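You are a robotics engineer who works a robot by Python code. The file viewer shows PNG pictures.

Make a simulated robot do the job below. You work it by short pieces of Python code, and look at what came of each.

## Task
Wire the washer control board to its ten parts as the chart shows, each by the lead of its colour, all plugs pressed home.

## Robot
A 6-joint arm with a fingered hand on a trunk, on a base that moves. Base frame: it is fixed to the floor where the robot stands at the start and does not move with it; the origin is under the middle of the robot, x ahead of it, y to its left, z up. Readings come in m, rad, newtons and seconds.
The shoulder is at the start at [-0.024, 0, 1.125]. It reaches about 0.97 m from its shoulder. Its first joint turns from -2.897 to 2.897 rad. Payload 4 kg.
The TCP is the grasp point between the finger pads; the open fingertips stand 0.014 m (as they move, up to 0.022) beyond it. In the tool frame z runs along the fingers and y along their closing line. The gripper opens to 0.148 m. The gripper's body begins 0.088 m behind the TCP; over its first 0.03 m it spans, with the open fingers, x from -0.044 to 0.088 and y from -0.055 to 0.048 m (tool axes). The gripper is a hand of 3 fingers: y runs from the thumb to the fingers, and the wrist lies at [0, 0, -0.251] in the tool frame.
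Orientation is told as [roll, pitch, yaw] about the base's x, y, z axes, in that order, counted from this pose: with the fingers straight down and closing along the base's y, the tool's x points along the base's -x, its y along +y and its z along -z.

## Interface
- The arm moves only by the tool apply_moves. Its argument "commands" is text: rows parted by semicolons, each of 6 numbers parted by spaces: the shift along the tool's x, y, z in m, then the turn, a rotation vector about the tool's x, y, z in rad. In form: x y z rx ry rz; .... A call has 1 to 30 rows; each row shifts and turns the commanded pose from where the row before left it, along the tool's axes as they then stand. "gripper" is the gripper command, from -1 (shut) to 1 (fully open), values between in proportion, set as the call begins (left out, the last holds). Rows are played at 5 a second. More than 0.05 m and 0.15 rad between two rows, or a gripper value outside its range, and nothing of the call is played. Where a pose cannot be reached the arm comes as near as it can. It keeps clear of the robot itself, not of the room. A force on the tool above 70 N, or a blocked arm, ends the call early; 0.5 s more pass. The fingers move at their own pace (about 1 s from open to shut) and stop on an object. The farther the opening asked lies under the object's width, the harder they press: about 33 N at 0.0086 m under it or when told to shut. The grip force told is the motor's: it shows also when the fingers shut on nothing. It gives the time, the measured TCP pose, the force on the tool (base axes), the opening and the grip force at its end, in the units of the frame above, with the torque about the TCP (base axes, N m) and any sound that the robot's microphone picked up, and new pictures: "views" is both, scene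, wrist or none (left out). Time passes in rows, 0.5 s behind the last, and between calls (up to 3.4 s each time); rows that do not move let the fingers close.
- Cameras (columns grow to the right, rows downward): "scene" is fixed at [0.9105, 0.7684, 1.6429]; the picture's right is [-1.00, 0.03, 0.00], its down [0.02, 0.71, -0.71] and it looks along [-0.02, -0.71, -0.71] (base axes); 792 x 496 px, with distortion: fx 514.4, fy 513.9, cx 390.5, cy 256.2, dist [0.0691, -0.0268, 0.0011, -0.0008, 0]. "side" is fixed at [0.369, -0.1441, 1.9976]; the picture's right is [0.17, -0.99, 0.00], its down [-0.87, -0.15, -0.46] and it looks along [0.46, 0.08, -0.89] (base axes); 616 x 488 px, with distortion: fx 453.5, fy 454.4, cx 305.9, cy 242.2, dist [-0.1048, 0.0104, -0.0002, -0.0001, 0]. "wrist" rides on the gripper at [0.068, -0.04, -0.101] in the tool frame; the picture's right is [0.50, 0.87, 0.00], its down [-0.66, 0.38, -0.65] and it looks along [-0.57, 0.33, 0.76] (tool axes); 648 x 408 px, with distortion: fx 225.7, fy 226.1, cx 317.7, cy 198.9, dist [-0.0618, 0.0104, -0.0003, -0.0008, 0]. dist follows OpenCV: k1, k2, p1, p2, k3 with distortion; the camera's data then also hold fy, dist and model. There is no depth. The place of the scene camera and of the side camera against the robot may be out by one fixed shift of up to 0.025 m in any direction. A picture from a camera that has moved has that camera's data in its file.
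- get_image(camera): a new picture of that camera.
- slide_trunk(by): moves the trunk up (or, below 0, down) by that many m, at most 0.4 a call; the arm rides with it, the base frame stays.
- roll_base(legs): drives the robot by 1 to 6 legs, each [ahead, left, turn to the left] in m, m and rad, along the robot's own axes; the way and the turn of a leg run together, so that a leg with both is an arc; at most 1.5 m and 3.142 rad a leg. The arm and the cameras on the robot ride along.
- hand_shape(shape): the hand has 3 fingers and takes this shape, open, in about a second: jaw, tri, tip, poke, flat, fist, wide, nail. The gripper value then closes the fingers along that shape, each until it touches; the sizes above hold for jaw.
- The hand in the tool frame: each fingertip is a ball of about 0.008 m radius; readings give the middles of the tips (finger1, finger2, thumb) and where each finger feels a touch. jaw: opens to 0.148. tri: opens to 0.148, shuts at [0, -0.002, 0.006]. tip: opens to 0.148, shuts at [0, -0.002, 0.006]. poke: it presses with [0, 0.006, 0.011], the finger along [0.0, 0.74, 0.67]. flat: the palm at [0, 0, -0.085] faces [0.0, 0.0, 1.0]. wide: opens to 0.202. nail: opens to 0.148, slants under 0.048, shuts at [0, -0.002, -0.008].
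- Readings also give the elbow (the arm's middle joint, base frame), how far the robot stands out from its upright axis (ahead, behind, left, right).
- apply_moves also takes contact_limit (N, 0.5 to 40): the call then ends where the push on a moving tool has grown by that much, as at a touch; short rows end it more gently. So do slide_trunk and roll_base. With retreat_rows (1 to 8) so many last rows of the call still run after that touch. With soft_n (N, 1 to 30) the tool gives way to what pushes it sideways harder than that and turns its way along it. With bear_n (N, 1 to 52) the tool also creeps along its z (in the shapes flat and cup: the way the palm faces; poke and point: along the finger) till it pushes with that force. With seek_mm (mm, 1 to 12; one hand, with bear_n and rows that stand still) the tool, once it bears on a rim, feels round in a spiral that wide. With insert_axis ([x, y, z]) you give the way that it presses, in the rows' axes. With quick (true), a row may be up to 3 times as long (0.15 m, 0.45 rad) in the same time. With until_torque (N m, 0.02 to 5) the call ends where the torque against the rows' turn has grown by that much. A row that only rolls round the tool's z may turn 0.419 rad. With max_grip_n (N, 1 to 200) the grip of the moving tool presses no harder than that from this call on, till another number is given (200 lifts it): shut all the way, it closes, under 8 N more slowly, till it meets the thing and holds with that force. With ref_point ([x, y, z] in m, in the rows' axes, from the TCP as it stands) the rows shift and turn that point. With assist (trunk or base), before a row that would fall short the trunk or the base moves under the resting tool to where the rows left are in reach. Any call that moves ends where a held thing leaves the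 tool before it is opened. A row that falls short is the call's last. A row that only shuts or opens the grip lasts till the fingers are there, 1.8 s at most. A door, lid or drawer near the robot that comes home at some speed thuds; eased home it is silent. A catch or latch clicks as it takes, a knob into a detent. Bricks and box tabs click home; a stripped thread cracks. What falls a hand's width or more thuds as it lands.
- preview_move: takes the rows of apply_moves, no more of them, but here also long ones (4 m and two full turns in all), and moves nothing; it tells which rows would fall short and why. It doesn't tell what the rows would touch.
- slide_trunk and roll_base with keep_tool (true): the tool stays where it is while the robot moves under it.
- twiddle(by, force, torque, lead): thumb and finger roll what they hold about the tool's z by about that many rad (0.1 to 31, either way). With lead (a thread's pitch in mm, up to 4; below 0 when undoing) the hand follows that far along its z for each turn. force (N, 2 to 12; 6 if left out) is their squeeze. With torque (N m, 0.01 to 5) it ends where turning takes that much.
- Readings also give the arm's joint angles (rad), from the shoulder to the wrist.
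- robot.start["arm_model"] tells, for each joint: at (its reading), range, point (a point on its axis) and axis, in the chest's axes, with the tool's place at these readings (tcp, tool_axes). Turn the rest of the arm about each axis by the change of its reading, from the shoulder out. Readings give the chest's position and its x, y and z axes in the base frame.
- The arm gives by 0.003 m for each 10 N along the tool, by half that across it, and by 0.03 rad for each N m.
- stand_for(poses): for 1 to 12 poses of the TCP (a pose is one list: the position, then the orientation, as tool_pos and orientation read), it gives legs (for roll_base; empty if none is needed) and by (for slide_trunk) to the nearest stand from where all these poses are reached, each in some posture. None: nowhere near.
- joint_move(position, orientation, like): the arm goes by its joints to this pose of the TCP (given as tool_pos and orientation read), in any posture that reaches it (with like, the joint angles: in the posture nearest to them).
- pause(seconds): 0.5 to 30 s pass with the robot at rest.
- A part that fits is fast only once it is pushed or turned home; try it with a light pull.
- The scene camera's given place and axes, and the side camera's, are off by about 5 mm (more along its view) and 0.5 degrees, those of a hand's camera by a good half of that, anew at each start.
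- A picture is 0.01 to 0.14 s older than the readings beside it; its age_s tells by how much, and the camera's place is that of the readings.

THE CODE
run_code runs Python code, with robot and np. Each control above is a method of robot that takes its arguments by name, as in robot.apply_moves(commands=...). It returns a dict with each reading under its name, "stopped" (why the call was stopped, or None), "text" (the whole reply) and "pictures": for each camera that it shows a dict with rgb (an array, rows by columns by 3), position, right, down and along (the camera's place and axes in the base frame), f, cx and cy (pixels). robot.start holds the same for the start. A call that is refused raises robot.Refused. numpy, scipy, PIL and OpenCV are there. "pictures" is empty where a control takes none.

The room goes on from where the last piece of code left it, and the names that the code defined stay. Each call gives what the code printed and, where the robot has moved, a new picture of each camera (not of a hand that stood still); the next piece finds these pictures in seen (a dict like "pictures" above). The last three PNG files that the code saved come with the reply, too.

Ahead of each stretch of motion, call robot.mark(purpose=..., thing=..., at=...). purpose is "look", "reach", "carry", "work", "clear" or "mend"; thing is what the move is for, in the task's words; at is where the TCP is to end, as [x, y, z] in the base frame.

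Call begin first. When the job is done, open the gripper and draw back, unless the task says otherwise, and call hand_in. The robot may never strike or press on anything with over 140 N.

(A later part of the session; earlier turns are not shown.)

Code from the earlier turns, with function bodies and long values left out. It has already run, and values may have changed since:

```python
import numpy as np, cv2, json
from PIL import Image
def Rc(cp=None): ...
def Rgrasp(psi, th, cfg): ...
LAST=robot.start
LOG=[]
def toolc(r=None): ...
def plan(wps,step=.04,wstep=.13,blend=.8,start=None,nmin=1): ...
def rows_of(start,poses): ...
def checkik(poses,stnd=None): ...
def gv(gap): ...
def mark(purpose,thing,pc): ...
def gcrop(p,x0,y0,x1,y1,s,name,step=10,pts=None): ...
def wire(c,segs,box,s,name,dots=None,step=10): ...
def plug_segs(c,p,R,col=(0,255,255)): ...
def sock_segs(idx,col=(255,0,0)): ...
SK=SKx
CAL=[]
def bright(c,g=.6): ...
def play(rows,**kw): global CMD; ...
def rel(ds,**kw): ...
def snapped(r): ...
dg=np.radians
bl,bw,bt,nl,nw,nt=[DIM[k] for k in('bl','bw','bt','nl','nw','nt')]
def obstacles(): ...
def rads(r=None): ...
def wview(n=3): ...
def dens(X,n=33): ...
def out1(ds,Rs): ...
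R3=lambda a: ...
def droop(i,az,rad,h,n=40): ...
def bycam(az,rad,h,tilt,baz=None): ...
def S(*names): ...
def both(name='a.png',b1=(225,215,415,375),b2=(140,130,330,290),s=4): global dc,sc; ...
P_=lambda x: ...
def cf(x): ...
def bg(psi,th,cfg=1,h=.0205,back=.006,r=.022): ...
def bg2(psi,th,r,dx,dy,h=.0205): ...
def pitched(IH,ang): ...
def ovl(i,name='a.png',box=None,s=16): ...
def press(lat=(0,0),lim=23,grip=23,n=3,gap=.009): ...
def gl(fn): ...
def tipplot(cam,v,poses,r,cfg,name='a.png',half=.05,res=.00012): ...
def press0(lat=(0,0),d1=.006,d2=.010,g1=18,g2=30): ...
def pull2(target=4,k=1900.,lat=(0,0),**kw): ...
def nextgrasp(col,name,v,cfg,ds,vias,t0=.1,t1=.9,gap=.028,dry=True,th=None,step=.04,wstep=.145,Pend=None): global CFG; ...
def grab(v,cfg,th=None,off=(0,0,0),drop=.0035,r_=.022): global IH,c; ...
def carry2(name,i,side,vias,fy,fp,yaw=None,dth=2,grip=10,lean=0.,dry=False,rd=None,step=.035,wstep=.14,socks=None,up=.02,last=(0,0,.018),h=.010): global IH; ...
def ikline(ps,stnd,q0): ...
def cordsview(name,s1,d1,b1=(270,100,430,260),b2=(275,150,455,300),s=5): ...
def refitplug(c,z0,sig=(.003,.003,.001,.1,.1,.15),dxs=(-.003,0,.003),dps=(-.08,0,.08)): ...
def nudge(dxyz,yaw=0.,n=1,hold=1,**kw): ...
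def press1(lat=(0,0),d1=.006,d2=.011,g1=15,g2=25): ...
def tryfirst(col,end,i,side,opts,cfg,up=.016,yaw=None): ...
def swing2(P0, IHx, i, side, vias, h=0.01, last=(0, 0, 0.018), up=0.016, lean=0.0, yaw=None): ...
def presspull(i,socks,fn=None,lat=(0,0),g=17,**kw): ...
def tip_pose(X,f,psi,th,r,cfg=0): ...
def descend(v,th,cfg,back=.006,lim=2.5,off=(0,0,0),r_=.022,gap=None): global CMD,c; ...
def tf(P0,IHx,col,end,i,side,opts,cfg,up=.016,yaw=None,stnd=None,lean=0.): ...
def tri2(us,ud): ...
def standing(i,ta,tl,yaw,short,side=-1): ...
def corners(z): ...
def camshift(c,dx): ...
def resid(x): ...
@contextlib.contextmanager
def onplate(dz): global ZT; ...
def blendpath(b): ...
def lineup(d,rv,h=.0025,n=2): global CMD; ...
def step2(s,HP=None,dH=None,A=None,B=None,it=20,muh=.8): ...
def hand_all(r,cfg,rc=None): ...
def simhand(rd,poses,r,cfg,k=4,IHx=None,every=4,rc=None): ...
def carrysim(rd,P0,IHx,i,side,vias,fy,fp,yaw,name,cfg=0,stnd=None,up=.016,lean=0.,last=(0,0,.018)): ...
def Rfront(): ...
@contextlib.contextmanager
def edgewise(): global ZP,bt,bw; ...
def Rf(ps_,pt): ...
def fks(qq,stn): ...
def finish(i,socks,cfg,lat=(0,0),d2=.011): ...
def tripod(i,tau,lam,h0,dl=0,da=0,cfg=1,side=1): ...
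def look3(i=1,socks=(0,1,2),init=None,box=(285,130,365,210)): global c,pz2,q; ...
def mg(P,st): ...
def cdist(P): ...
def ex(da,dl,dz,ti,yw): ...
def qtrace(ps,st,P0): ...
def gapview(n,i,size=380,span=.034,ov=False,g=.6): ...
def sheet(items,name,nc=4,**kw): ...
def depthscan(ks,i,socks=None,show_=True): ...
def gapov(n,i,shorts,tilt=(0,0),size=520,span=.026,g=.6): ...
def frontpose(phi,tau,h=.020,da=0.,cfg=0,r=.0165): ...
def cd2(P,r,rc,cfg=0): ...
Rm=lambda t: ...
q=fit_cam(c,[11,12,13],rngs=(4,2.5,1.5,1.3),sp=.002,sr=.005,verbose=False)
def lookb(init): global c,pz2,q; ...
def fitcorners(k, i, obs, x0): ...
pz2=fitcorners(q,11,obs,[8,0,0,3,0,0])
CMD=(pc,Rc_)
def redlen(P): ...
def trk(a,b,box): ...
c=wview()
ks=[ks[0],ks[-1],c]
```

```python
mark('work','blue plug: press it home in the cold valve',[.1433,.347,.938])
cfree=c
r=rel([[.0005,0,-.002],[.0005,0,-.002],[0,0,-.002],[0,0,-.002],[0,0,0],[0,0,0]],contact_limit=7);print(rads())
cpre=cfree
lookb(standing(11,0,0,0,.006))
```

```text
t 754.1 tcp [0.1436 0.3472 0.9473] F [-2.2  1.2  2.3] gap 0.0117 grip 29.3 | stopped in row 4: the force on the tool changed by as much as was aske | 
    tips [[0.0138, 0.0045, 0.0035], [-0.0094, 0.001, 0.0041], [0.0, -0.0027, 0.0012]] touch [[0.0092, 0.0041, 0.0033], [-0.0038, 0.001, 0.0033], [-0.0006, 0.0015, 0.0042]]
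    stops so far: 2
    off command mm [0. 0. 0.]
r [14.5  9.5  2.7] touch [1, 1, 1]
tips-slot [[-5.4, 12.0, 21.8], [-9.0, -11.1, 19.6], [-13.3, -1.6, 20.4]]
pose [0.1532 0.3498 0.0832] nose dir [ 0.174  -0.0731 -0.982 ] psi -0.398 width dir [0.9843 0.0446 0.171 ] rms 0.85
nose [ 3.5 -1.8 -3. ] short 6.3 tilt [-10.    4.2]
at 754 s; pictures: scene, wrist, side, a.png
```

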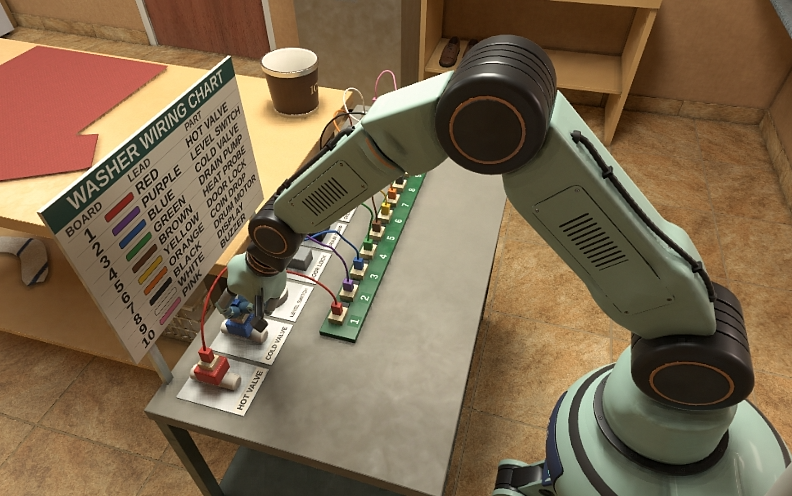

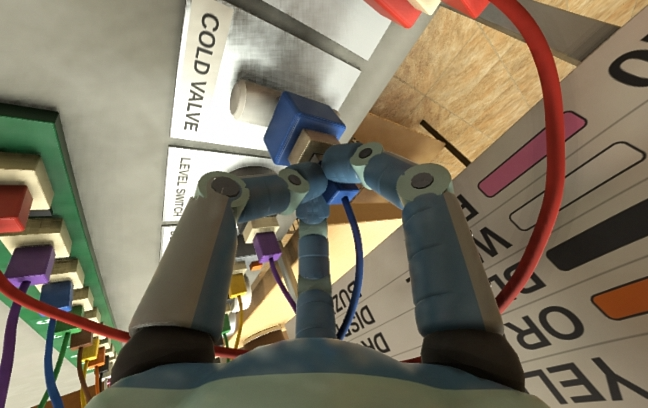

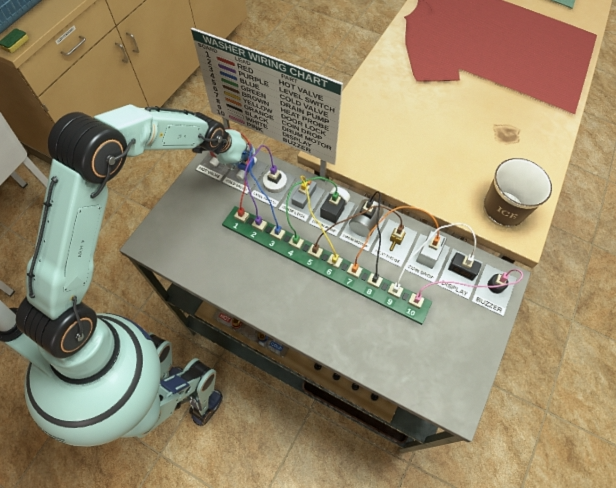

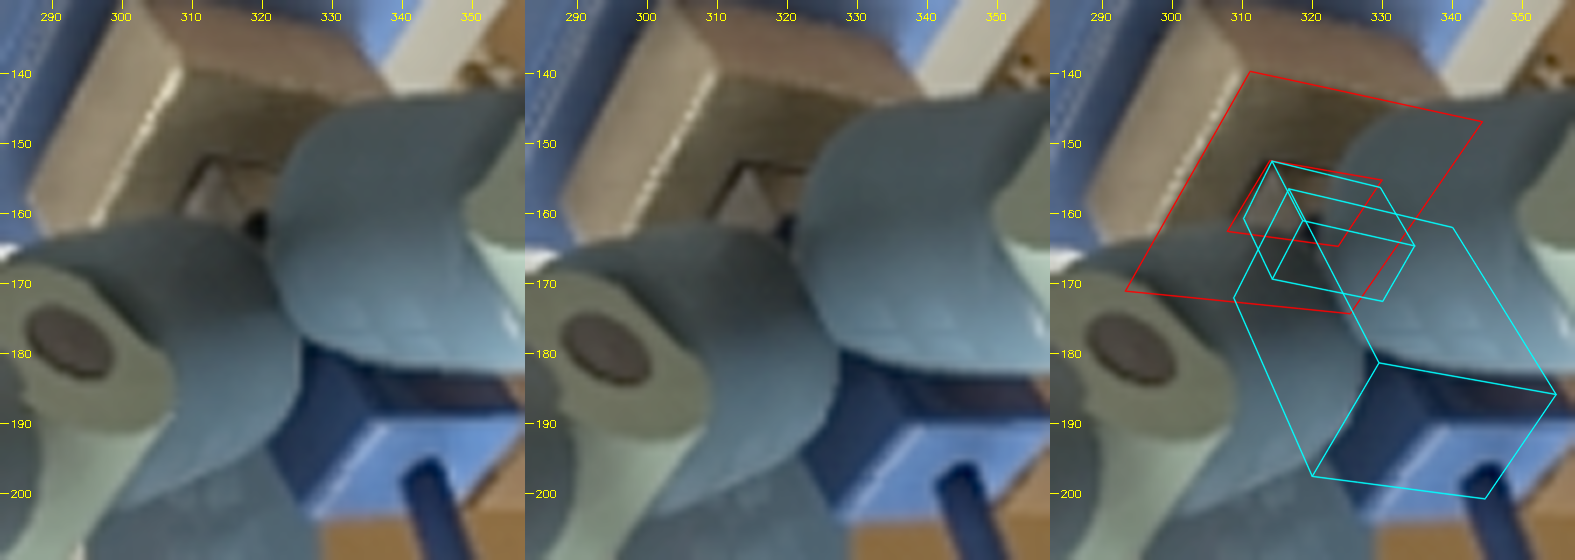

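```python
lookb(standing(11,1.4,-.5,0,.009))
for f in ['press','press2','seat']:
    try: S(f)
    except Exception as e: print(f,'ERR',e)
```

```text
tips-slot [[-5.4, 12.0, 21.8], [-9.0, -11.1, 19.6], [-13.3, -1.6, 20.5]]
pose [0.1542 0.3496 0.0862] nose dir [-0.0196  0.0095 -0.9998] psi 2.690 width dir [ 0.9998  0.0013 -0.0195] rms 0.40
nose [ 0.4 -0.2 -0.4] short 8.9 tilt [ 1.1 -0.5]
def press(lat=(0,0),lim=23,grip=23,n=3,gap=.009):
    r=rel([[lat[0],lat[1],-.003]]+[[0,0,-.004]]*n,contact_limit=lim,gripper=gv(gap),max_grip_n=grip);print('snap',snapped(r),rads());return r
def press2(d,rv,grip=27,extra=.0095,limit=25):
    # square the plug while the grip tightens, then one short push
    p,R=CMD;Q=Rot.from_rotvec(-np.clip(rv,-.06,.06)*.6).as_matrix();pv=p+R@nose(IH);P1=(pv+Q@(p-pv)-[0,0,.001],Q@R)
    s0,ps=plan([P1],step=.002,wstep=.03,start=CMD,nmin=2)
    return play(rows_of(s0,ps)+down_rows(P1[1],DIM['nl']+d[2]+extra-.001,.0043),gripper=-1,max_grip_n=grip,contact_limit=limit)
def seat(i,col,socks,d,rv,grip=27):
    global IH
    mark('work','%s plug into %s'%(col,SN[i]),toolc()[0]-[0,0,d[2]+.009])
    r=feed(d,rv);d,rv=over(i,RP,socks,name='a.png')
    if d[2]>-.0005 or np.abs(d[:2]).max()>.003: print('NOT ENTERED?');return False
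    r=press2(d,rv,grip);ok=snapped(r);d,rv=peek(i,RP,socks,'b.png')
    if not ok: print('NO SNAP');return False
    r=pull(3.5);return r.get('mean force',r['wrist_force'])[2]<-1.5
at 754 s; pictures: a.png
```

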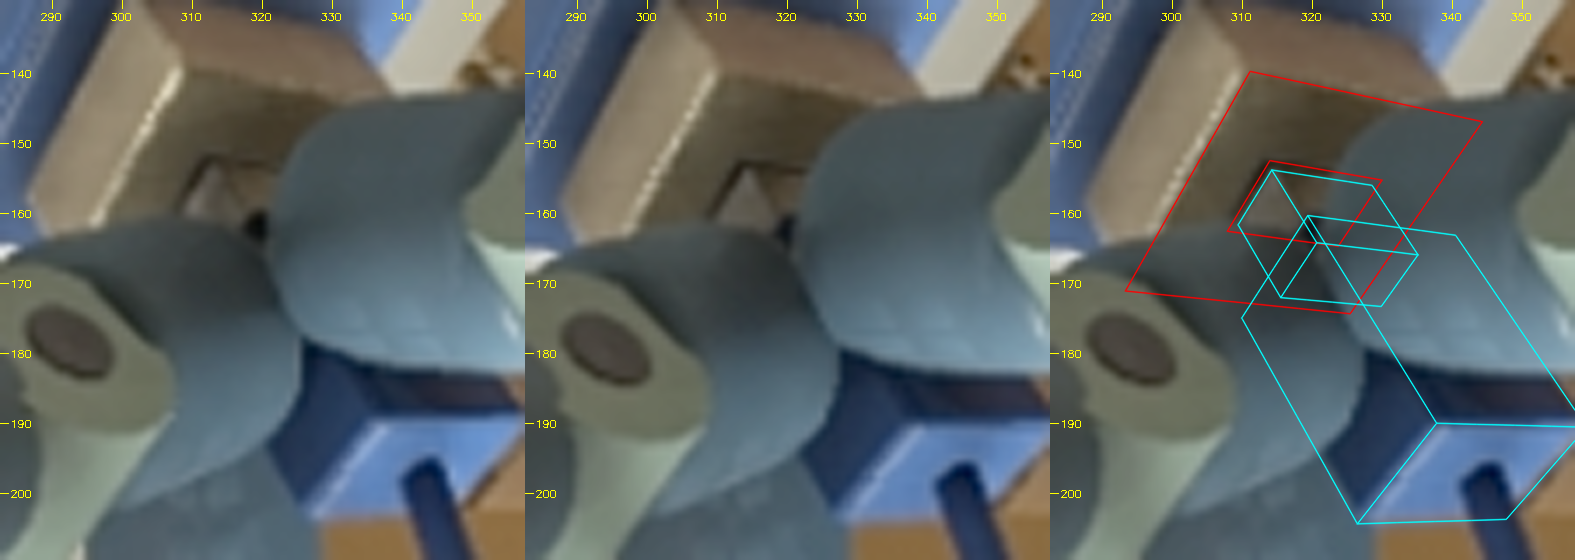

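```python
r=rel([[0,0,-.003],[0,.0005,-.004],[0,.0005,-.004],[0,0,-.004],[0,0,-.002]],contact_limit=19);print('snap',snapped(r),rads())
cpre=c
lookb(standing(11,1,0,0,.001 if snapped(r) else .008))
```

```text
t 755.9 tcp [0.1408 0.3479 0.9404] F [-3.9 -0.6  4.5] gap 0.0116 grip 29.4 | stopped in row 5: the force on the tool changed by as much as was aske | 
    tips [[0.0128, 0.0021, 0.0035], [-0.0089, -0.0007, 0.0029], [0.0, 0.0001, 0.0003]] touch [[0.0075, 0.0029, 0.0046], [-0.0046, 0.0002, 0.0067], [-0.0014, 0.0001, 0.0042]]
    stops so far: 2
    off command mm [0. 0. 0.]
snap False r [13.   8.9  0.1] touch [1, 1, 1]
tips-slot [[-9.1, 11.4, 12.8], [-12.7, -10.2, 12.1], [-12.9, -1.3, 14.8]]
pose [0.1538 0.3501 0.0866] nose dir [-0.021 -0.107 -0.994] psi -1.764 width dir [ 0.9969  0.0738 -0.029 ] rms 0.95
nose [-0.  -2.2  0.1] short 9.4 tilt [1.2 6.1]
at 756 s; pictures: scene, wrist, side, a.png
```

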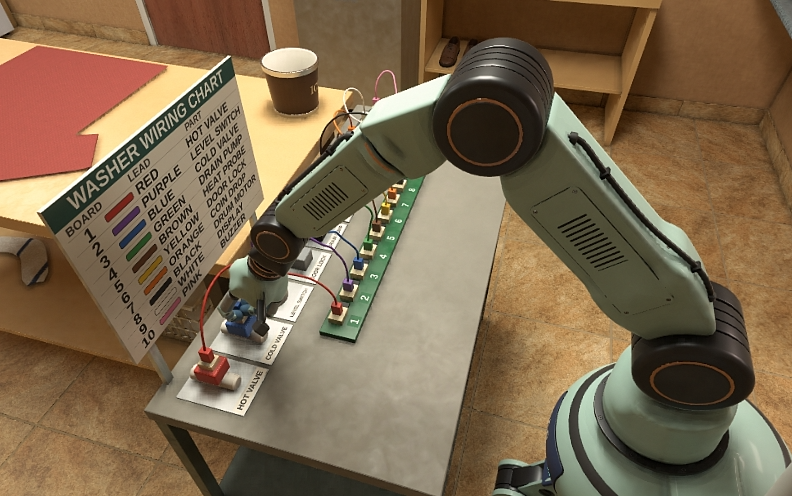

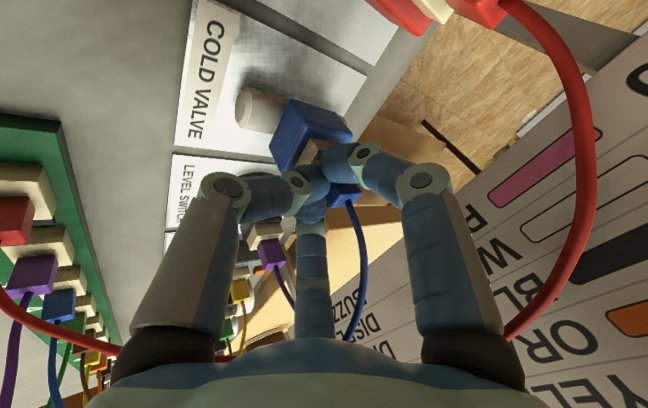

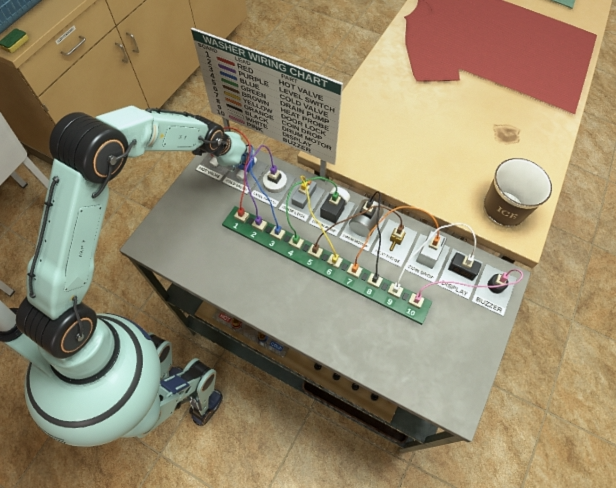

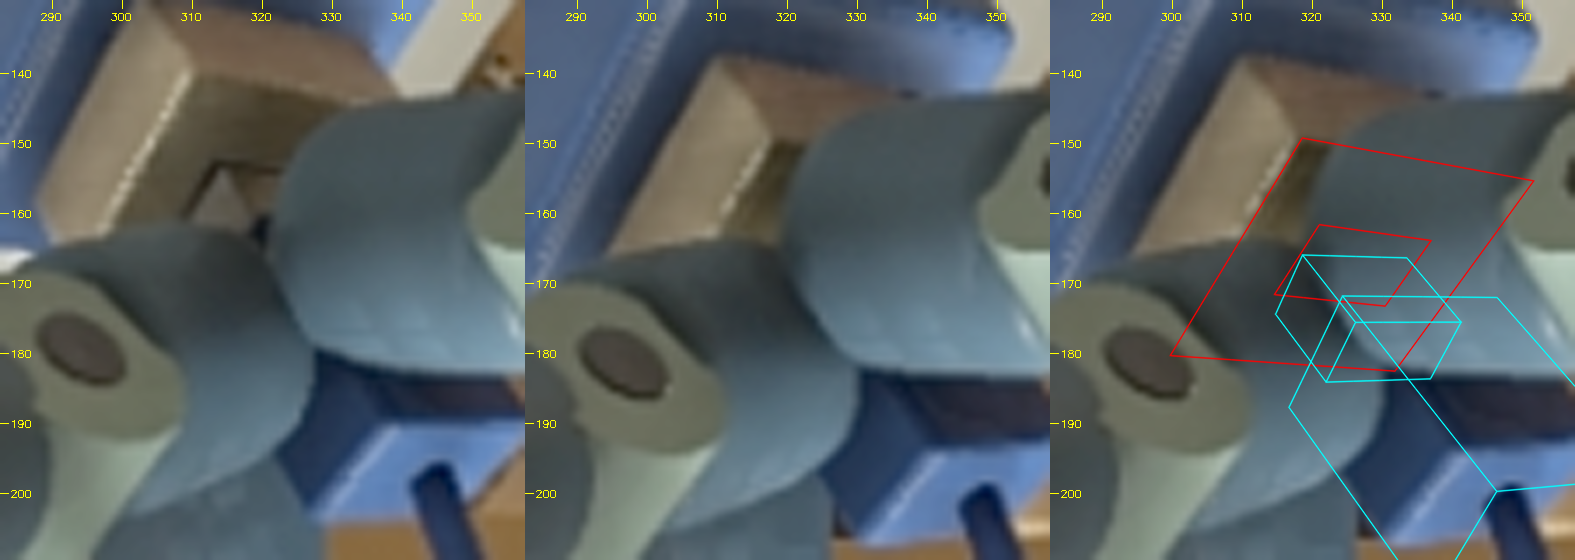

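```python
lookb(standing(11,0,0,0,.003))
Image.fromarray(gcrop(dict(q,rgb=bright(q,.6)),295,150,375,220,14,None,5)).save('b.png')
print(LAST['text'])
```

```text
tips-slot [[-9.1, 11.3, 12.9], [-12.7, -10.2, 12.1], [-12.9, -1.3, 14.8]]
pose [0.1527 0.3496 0.0806] nose dir [-0.0775  0.0031 -0.997 ] psi 3.102 width dir [ 0.997   0.0042 -0.0775] rms 0.57
nose [-2.3 -0.4 -6. ] short 3.4 tilt [ 4.4 -0.2]
time_s: 755.9
tool_pos: [1.1364, 0.1814, 0.9404]
orientation: [0.486, 0.002, -1.94]
wrist_force: [-3.9, 0.7, 4.5]
moment: [0.0, 0.0, -0.05]
finger_gap: 0.0116
grip_force: 29.4
shape: jaw
fingertips: [[0.0128, 0.0021, 0.0035], [-0.0089, -0.0007, 0.0029], [0.0, 0.0001, 0.0003]]
touch: [[0.0075, 0.0029, 0.0046], [-0.0046, 0.0002, 0.0067], [-0.0014, 0.0001, 0.0042]]
joint angles: [0.033, 0.553, 0.0, 1.712, 0.01, 0.258, 0.0]
elbow: [0.7839, 0.318, 1.3898]
joints allow a turn about the tool's z of: [2.967, -2.967]
trunk travel left (down, up): [-0.275, 0.042]
robot x, y, heading: [0.556, 0.4026, -0.331]
stands out: [0.641, 0.278, 0.362, 0.26]
chest position: [0.505, 0.4192, 1.1292]
chest axes: [[0.9381, -0.3205, -0.1316], [0.3233, 0.9463, 0.0001], [0.1245, -0.0426, 0.9913]]
stops so far: 2
stopped in row 5: the force on the tool changed by as much as was asked; the commanded pose now lies on the row's line, as far along as the tool got
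at 756 s; pictures: a.png, b.png
```

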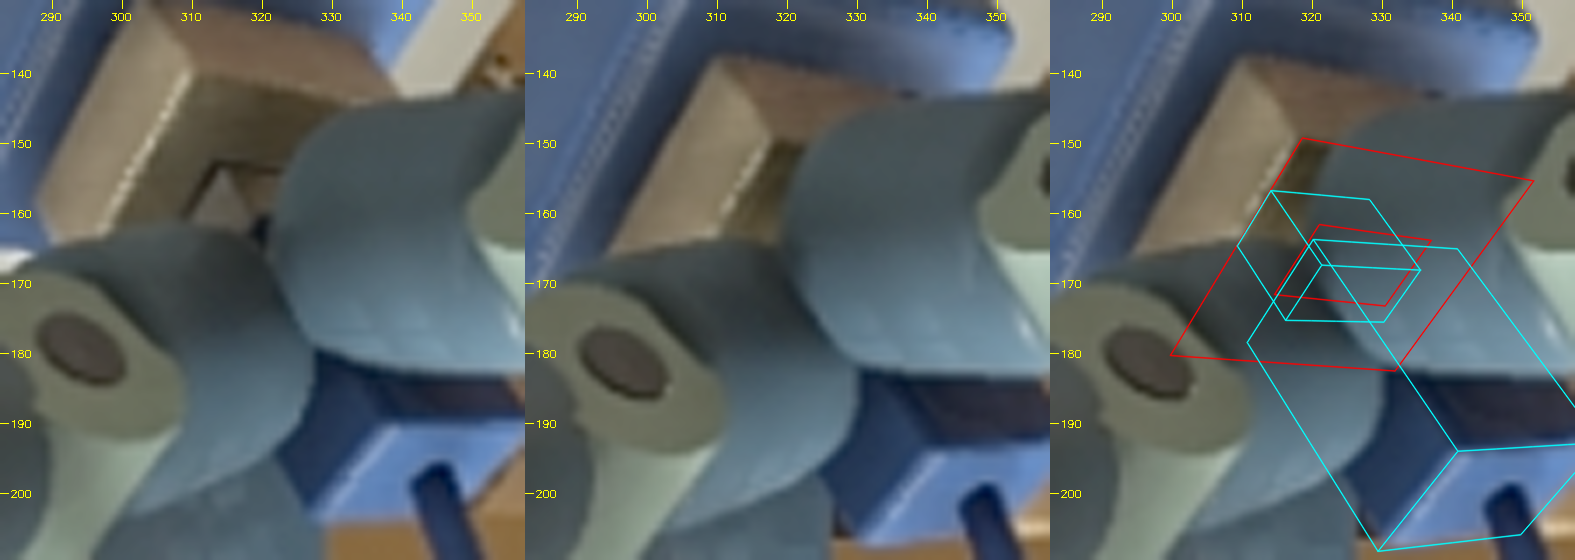

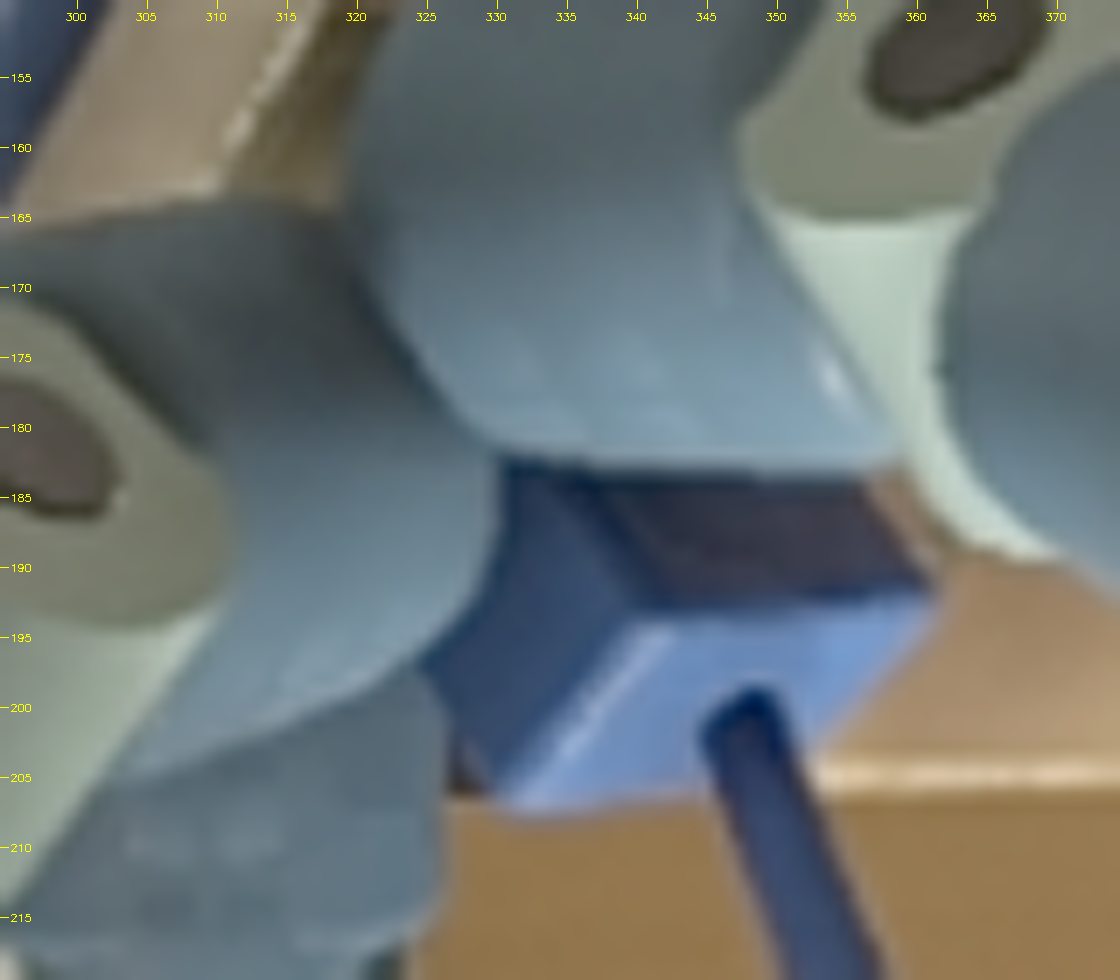

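```python
for f in ['Rgrasp','pinch_pt','hand_fine','fcaps','hand_pts']:
    try: S(f)
    except Exception as e: print(f,'ERR',e)
for L in LOG:
    if L.get('heard')=='snap' or L['time_s']>731:
        p,R=toolc(L);print(L['time_s'],np.round(p*1e3,1),'tilt %.0f'%np.degrees(np.arccos(-R[2,2])),'y',np.round(R[:,1],2),np.round(Rc().T@np.array(L.get('mean force',L['wrist_force'])),1),L['grip_force'],np.round(np.array(L['fingertips'])*1e3,1).tolist(),L.get('heard') or '')
```

```text
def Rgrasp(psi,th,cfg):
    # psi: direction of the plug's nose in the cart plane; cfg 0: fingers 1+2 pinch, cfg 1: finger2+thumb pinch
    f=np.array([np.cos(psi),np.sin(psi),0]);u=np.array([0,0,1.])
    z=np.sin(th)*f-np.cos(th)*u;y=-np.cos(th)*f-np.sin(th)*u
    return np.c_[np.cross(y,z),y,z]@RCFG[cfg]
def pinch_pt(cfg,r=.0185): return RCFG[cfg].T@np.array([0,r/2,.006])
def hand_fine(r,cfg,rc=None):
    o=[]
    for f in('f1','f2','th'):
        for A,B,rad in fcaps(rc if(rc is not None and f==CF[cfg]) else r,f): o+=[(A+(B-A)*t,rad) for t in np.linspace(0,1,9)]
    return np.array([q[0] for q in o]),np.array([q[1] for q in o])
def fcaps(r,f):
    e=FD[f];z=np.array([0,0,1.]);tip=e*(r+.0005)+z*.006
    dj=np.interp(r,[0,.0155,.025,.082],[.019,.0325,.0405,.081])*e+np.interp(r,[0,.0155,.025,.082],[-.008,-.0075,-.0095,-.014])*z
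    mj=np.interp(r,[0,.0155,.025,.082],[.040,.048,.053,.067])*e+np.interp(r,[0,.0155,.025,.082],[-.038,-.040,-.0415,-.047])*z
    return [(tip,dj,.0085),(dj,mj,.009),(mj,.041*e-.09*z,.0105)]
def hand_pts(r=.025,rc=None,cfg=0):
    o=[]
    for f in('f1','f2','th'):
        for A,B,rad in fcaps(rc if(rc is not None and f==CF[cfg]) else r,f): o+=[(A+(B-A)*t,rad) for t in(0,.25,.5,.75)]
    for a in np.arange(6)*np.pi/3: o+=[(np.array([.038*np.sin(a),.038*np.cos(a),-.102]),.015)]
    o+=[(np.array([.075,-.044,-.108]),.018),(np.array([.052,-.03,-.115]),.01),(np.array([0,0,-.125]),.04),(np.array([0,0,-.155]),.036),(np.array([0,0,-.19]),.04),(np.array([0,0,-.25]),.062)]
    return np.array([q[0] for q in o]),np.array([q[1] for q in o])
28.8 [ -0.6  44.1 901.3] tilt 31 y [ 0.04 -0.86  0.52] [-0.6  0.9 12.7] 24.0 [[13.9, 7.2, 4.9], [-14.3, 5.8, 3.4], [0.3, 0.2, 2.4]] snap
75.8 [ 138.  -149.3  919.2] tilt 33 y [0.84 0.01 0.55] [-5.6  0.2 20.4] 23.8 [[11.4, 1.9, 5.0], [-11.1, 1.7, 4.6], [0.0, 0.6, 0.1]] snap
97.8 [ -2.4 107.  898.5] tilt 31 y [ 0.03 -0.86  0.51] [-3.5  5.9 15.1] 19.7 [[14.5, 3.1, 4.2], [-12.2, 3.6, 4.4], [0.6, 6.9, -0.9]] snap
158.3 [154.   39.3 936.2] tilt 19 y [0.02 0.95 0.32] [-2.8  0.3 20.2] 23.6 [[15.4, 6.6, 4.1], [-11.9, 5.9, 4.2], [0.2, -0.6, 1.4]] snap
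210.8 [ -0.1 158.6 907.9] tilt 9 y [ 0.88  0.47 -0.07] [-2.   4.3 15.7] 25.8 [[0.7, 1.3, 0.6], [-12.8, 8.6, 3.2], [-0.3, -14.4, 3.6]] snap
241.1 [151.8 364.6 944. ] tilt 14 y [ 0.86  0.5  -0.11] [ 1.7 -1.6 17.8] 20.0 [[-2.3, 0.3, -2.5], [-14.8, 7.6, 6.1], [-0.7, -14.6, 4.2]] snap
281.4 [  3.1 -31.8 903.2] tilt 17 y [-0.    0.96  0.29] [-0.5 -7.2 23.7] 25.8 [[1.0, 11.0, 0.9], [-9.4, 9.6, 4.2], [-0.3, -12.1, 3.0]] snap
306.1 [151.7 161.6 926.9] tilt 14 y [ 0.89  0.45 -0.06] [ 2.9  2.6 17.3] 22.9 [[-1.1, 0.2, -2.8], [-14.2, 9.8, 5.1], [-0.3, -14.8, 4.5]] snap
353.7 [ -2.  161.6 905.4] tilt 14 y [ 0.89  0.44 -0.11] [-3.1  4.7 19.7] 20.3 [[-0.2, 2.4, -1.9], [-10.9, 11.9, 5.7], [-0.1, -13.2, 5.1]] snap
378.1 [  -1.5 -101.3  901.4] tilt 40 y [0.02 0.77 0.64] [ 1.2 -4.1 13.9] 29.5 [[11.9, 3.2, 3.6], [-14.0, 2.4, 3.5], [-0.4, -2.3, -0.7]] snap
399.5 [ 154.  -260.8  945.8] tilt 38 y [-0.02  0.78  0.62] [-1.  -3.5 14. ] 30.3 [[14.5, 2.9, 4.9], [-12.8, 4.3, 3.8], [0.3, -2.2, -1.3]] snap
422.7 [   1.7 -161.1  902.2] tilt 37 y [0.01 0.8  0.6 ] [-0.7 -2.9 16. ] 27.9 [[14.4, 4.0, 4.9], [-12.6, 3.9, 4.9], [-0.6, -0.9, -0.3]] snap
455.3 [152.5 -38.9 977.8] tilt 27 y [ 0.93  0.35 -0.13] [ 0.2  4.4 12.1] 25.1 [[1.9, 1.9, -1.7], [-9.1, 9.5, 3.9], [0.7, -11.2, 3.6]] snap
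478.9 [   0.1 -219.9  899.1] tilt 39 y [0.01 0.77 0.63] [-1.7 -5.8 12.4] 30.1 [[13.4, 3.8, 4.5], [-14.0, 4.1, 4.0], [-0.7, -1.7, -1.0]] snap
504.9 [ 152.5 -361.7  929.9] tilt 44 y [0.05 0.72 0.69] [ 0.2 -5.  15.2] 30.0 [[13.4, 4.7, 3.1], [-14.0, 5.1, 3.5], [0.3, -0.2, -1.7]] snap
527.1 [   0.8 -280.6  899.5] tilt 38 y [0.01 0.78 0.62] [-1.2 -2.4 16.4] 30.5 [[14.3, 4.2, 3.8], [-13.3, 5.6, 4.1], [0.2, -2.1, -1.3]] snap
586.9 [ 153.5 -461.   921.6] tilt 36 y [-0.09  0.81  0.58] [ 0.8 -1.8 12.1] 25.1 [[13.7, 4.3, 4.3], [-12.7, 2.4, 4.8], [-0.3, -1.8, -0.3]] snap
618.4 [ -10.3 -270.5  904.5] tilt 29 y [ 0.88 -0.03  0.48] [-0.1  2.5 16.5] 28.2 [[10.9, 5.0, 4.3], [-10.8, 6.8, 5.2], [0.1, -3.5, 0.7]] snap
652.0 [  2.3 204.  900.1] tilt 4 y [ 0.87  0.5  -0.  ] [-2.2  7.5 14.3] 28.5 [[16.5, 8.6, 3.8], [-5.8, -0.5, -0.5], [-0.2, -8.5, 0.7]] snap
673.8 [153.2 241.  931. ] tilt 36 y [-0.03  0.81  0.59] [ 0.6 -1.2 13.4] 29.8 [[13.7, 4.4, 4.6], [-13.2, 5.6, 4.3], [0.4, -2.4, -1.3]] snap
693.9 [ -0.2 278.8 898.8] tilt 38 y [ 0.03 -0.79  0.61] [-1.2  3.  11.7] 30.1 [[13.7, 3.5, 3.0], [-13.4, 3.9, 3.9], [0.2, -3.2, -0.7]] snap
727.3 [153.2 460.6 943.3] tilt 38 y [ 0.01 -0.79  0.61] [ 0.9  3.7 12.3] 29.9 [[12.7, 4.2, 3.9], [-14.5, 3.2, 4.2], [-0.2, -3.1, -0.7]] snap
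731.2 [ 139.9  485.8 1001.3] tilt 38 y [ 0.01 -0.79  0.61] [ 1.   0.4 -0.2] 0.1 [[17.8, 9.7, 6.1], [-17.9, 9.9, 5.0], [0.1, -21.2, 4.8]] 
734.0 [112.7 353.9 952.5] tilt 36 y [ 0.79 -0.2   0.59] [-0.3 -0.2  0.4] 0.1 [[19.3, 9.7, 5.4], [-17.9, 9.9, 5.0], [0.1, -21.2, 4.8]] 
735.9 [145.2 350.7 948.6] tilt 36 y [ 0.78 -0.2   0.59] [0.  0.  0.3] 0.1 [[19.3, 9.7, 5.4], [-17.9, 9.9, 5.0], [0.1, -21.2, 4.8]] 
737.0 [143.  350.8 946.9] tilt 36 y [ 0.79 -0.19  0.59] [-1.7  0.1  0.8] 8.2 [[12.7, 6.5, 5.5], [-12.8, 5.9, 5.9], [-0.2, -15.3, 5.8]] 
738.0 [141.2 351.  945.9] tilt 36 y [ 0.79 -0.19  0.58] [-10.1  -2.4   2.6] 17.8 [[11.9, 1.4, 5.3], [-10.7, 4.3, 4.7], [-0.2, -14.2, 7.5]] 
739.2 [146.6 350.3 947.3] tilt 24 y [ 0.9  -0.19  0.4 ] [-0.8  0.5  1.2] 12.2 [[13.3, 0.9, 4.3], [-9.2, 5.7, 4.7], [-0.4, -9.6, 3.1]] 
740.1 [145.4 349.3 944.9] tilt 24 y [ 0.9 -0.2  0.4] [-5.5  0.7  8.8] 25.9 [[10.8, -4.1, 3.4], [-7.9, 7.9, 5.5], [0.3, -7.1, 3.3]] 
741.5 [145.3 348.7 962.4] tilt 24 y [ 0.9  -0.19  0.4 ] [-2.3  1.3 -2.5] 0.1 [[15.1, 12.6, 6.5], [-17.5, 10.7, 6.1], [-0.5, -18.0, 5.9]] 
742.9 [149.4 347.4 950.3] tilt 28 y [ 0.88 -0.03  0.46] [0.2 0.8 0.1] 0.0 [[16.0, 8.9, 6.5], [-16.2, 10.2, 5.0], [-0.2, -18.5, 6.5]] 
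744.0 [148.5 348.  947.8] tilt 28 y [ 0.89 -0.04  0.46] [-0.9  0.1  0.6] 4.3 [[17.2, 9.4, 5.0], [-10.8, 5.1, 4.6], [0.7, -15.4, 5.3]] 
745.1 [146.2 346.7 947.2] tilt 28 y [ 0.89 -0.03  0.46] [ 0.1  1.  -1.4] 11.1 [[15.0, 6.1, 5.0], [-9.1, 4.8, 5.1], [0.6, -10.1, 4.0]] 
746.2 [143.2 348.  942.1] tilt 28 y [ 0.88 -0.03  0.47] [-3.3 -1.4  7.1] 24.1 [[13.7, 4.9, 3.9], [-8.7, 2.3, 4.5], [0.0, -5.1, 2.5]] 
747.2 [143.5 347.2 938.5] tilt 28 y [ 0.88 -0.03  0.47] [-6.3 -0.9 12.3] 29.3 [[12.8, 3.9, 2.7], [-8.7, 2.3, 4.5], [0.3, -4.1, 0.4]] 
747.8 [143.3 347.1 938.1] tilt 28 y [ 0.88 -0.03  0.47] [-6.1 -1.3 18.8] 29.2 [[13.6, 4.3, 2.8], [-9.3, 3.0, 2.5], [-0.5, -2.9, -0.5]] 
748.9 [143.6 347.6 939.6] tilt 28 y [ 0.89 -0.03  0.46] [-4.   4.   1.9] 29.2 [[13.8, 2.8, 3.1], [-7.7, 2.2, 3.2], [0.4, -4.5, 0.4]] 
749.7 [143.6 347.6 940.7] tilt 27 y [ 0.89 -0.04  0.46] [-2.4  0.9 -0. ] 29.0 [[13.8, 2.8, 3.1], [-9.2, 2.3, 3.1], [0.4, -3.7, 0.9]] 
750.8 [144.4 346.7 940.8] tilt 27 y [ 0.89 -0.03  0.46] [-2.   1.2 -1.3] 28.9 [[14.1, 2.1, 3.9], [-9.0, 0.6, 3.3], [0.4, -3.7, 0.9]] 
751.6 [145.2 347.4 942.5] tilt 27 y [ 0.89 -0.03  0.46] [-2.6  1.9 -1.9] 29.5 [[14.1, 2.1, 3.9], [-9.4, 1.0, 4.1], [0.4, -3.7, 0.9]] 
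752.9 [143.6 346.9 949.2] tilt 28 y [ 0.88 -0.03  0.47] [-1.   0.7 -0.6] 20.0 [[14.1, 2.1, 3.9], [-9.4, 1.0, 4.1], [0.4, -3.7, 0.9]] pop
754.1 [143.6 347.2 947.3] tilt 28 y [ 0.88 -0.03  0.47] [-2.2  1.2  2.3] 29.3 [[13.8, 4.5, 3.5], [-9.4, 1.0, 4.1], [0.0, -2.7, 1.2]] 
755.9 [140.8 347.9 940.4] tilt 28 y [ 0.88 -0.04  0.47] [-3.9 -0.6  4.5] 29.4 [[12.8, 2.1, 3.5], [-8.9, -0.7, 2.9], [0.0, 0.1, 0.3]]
at 756 s; pictures: none, as the robot has not moved
```

```python
byt={L['time_s']:L for L in LOG}
for t in (741.5,752.9,755.9,735.9): print(t,'redlen %.4f'%redlen(toolc(byt[t])))
def toppose(tau,short,fa=-.003,g=.005,up=0.,phi=178):
    R=Rgrasp(dg(phi),-dg(tau),0);r=.008+g/2
    f=np.array([0,r/2,.006]);hgt=np.sqrt(.008**2-(r*np.sqrt(3)/2-bt/2)**2)
    return SK[11]+[fa,0,bl+short+hgt+up]-R@f,R
print(SK[11],toolc())
for tau in (24,28,32,36,40,44):
    P=toppose(tau,.0034,up=.002);th=P[0]+P[1]@np.array([0,-.0105,.006])-SK[11]-[0,0,bl+.0034+.002]
    print(tau,np.round(P[0],4),'redlen %.4f'%redlen(P),'thumb rel top',np.round(th*1e3,1),cd2(P,.0105,None),checkik([P]))
print(obstacles()['sock11'],obstacles()['part11'])
```

```text
741.5 redlen 0.3877
752.9 redlen 0.3687
755.9 redlen 0.3543
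735.9 redlen 0.3490
[0.1534 0.35   0.9254] (array([0.1408, 0.3479, 0.9404]), array([[ 0.0389,  0.8835,  0.4668],
       [ 0.9992, -0.0353, -0.0164],
       [ 0.002 ,  0.4671, -0.8842]]))
24 [0.1431 0.3503 0.9647] redlen 0.3960 thumb rel top [-17.4   0.5   1. ] {'blue': -5, 'purple': 39, 'red': 0, 'sock11': 21, 'part11': 30, 'plug11': 2, 'part10': 75, 'plug10': 66, 'chart': 61} margin 0.95 reach 0.552 jump 0.17
28 [0.1429 0.3503 0.9642] redlen 0.3903 thumb rel top [-16.9   0.5  -0. ] {'blue': -8, 'purple': 39, 'red': 5, 'sock11': 20, 'part11': 29, 'plug11': 1, 'part10': 75, 'plug10': 66, 'chart': 62} margin 0.88 reach 0.535 jump 0.05
32 [0.1427 0.3503 0.9637] redlen 0.3845 thumb rel top [-16.3   0.5  -1. ] {'blue': -11, 'purple': 40, 'red': 3, 'sock11': 19, 'part11': 28, 'plug11': 0, 'part10': 75, 'plug10': 66, 'chart': 64} margin 0.81 reach 0.519 jump 0.07
36 [0.1426 0.3503 0.9632] redlen 0.3784 thumb rel top [-15.7   0.4  -1.9] {'blue': -8, 'purple': 41, 'red': -2, 'sock11': 18, 'part11': 27, 'plug11': -1, 'part10': 75, 'plug10': 66, 'chart': 65} margin 0.75 reach 0.503 jump 0.19
40 [0.1425 0.3503 0.9626] redlen 0.3721 thumb rel top [-15.1   0.4  -2.8] {'blue': -5, 'purple': 43, 'red': -4, 'sock11': 17, 'part11': 25, 'plug11': -2, 'part10': 75, 'plug10': 66, 'chart': 66} margin 0.69 reach 0.489 jump 0.31
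44 [0.1424 0.3503 0.9621] redlen 0.3657 thumb rel top [-14.3   0.4  -3.6] {'blue': -5, 'purple': 44, 'red': -8, 'sock11': 16, 'part11': 23, 'plug11': -3, 'part10': 75, 'plug10': 66, 'chart': 66} margin 0.64 reach 0.475 jump 0.43
(array([0.1534, 0.35  , 0.9174]), [0.014, 0.0125, 0.008]) ([np.float64(0.15337583552588568), np.float64(0.35000000000000003), np.float64(0.8880974761711988)], [0.04, 0.018, np.float64(0.028339059286463186)])
at 756 s; pictures: none, as the robot has not moved
```

```python
P1=toppose(38,.0034,fa=-.002,up=.003);P1=(P1[0]+[0,-.0007,0],P1[1])
print(np.round(P1[0],4),'redlen %.4f'%redlen(P1))
mark('mend','blue plug at the cold valve: set the fingertips on its top',P1[0])
p0,R0=CMD
s0,ps=plan([(p0+[-.001,.001,.008],R0),P1],step=.006,wstep=.05,start=(p0+[-.001,0,.0005],R0))
ps=[(p0+[-.001,0,.0005],R0)]+ps
print(len(ps),checkik(ps))
r=play(rows_of(CMD,ps)+[np.zeros(6)],gripper=gv(.022),contact_limit=9);print(rads())
cpre=c
lookb(standing(11,3,0,0,.0034))
```

```text
[0.1435 0.3496 0.9639] redlen 0.3772
7 margin 0.72 reach 0.531 jump 0.13
t 757.7 tcp [0.1464 0.3496 0.9609] F [-0.4  0.6 -0.3] gap 0.0214 grip 0.1 |  | 
    stops so far: 2
    off command mm [ 2.9  0.  -3. ]
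r [19.2 19.2 19. ] touch []
tips-slot [[4.6, 16.5, 37.1], [4.0, -16.5, 36.9], [-18.2, 0.8, 18.9]]
pose [0.1539 0.3504 0.0809] nose dir [-0.0646  0.0211 -0.9977] psi 2.827 width dir [ 0.9973 -0.0347 -0.0653] rms 0.65
nose [-0.9  0.9 -5.7] short 3.7 tilt [ 3.7 -1.2]
at 758 s; pictures: scene, wrist, side, a.png
```

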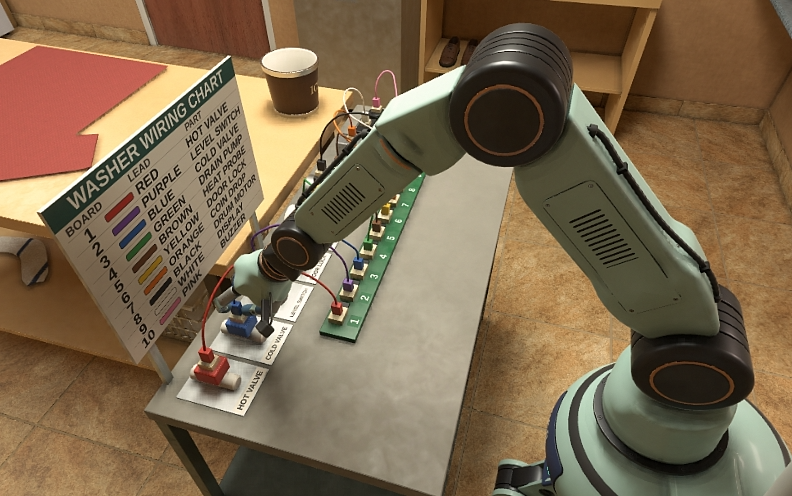

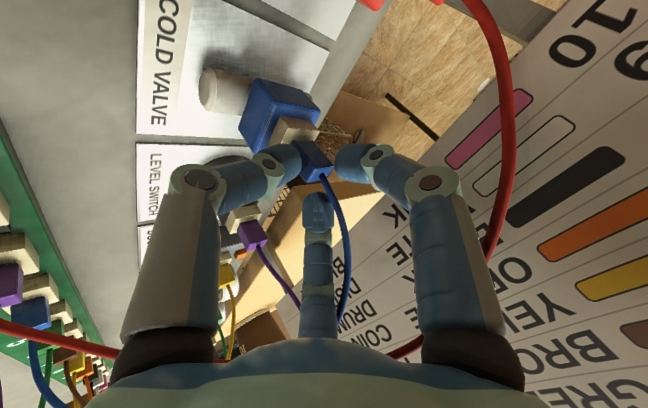

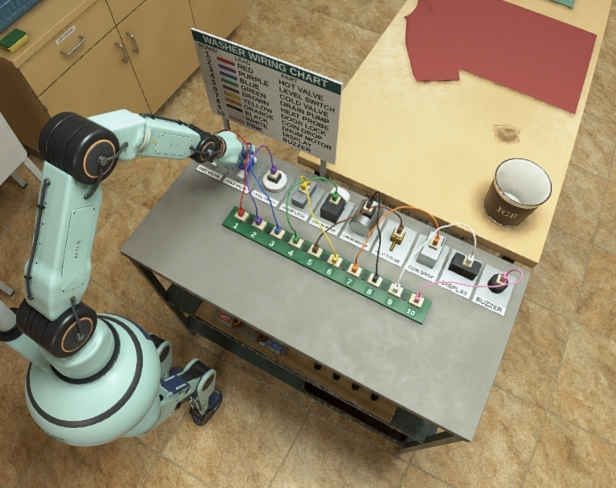

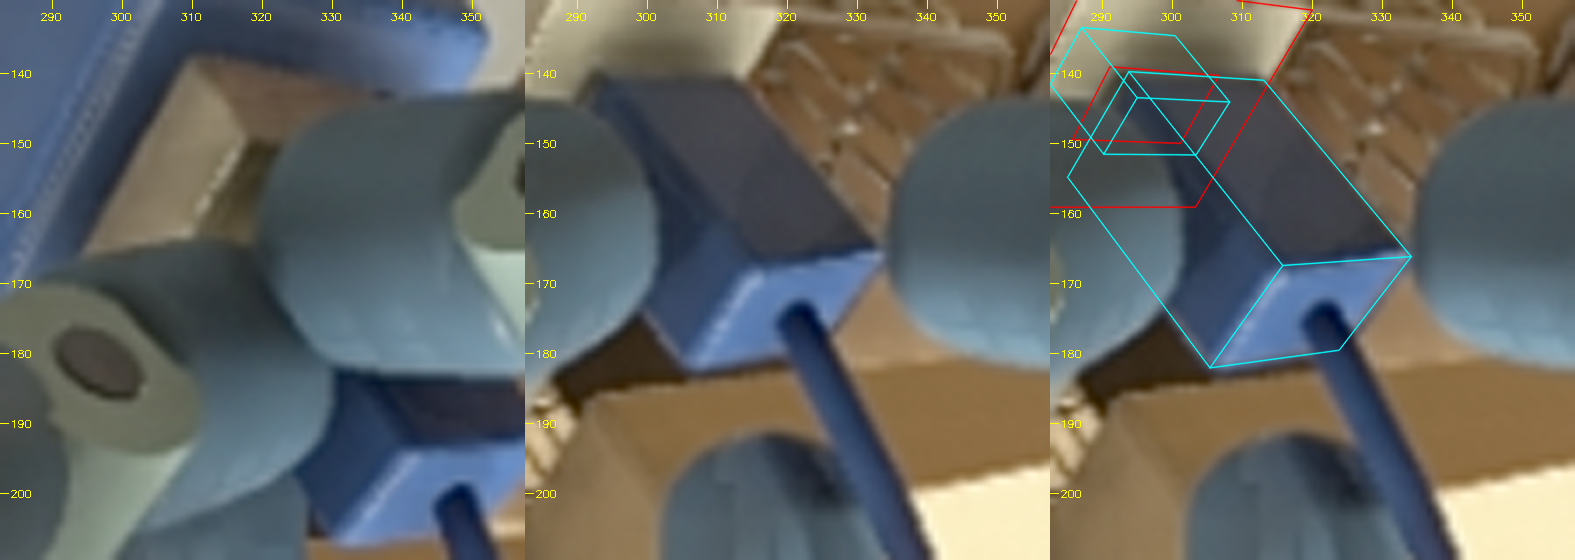

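```python
r=rel([[-.002,0,.001],[-.0012,0,0],[0,0,0],[0,0,0]],gripper=gv(.012),contact_limit=5);print(rads())
cpre=c
lookb(standing(11,5,0,0,.0036))
box=(275,120,350,200);Image.fromarray(np.hstack([gcrop(dict(q,rgb=bright(q,.7)),*box,9,None,10),wire(dict(q,rgb=bright(q,.7)),sock_segs([11])+plug_segs(q,*pz2),box,9,None,step=10)])).save('a.png')
```

```text
t 759.0 tcp [0.1455 0.3507 0.9623] F [-0.8 -0.   0.6] gap 0.0132 grip 0.1 |  | 
    tips [[0.0086, 0.0048, 0.0044], [-0.0088, 0.0049, 0.0035], [0.0003, -0.0113, 0.004]] touch [None, None, [-0.0002, -0.0054, 0.0072]]
    stops so far: 2
    off command mm [ 5.2  1.1 -2.6]
r [ 9.8 10.1 11.3] touch [0, 0, 1]
tips-slot [[-5.3, 10.5, 38.2], [-6.3, -6.9, 39.0], [-18.4, 2.5, 28.5]]
pose [0.1542 0.35   0.0789] nose dir [-0.0862 -0.068  -0.994 ] psi -2.474 width dir [ 0.9963 -0.0071 -0.086 ] rms 0.69
nose [-0.9 -1.4 -7.6] short 1.8 tilt [4.9 3.9]
at 759 s; pictures: scene, wrist, side, a.png
```

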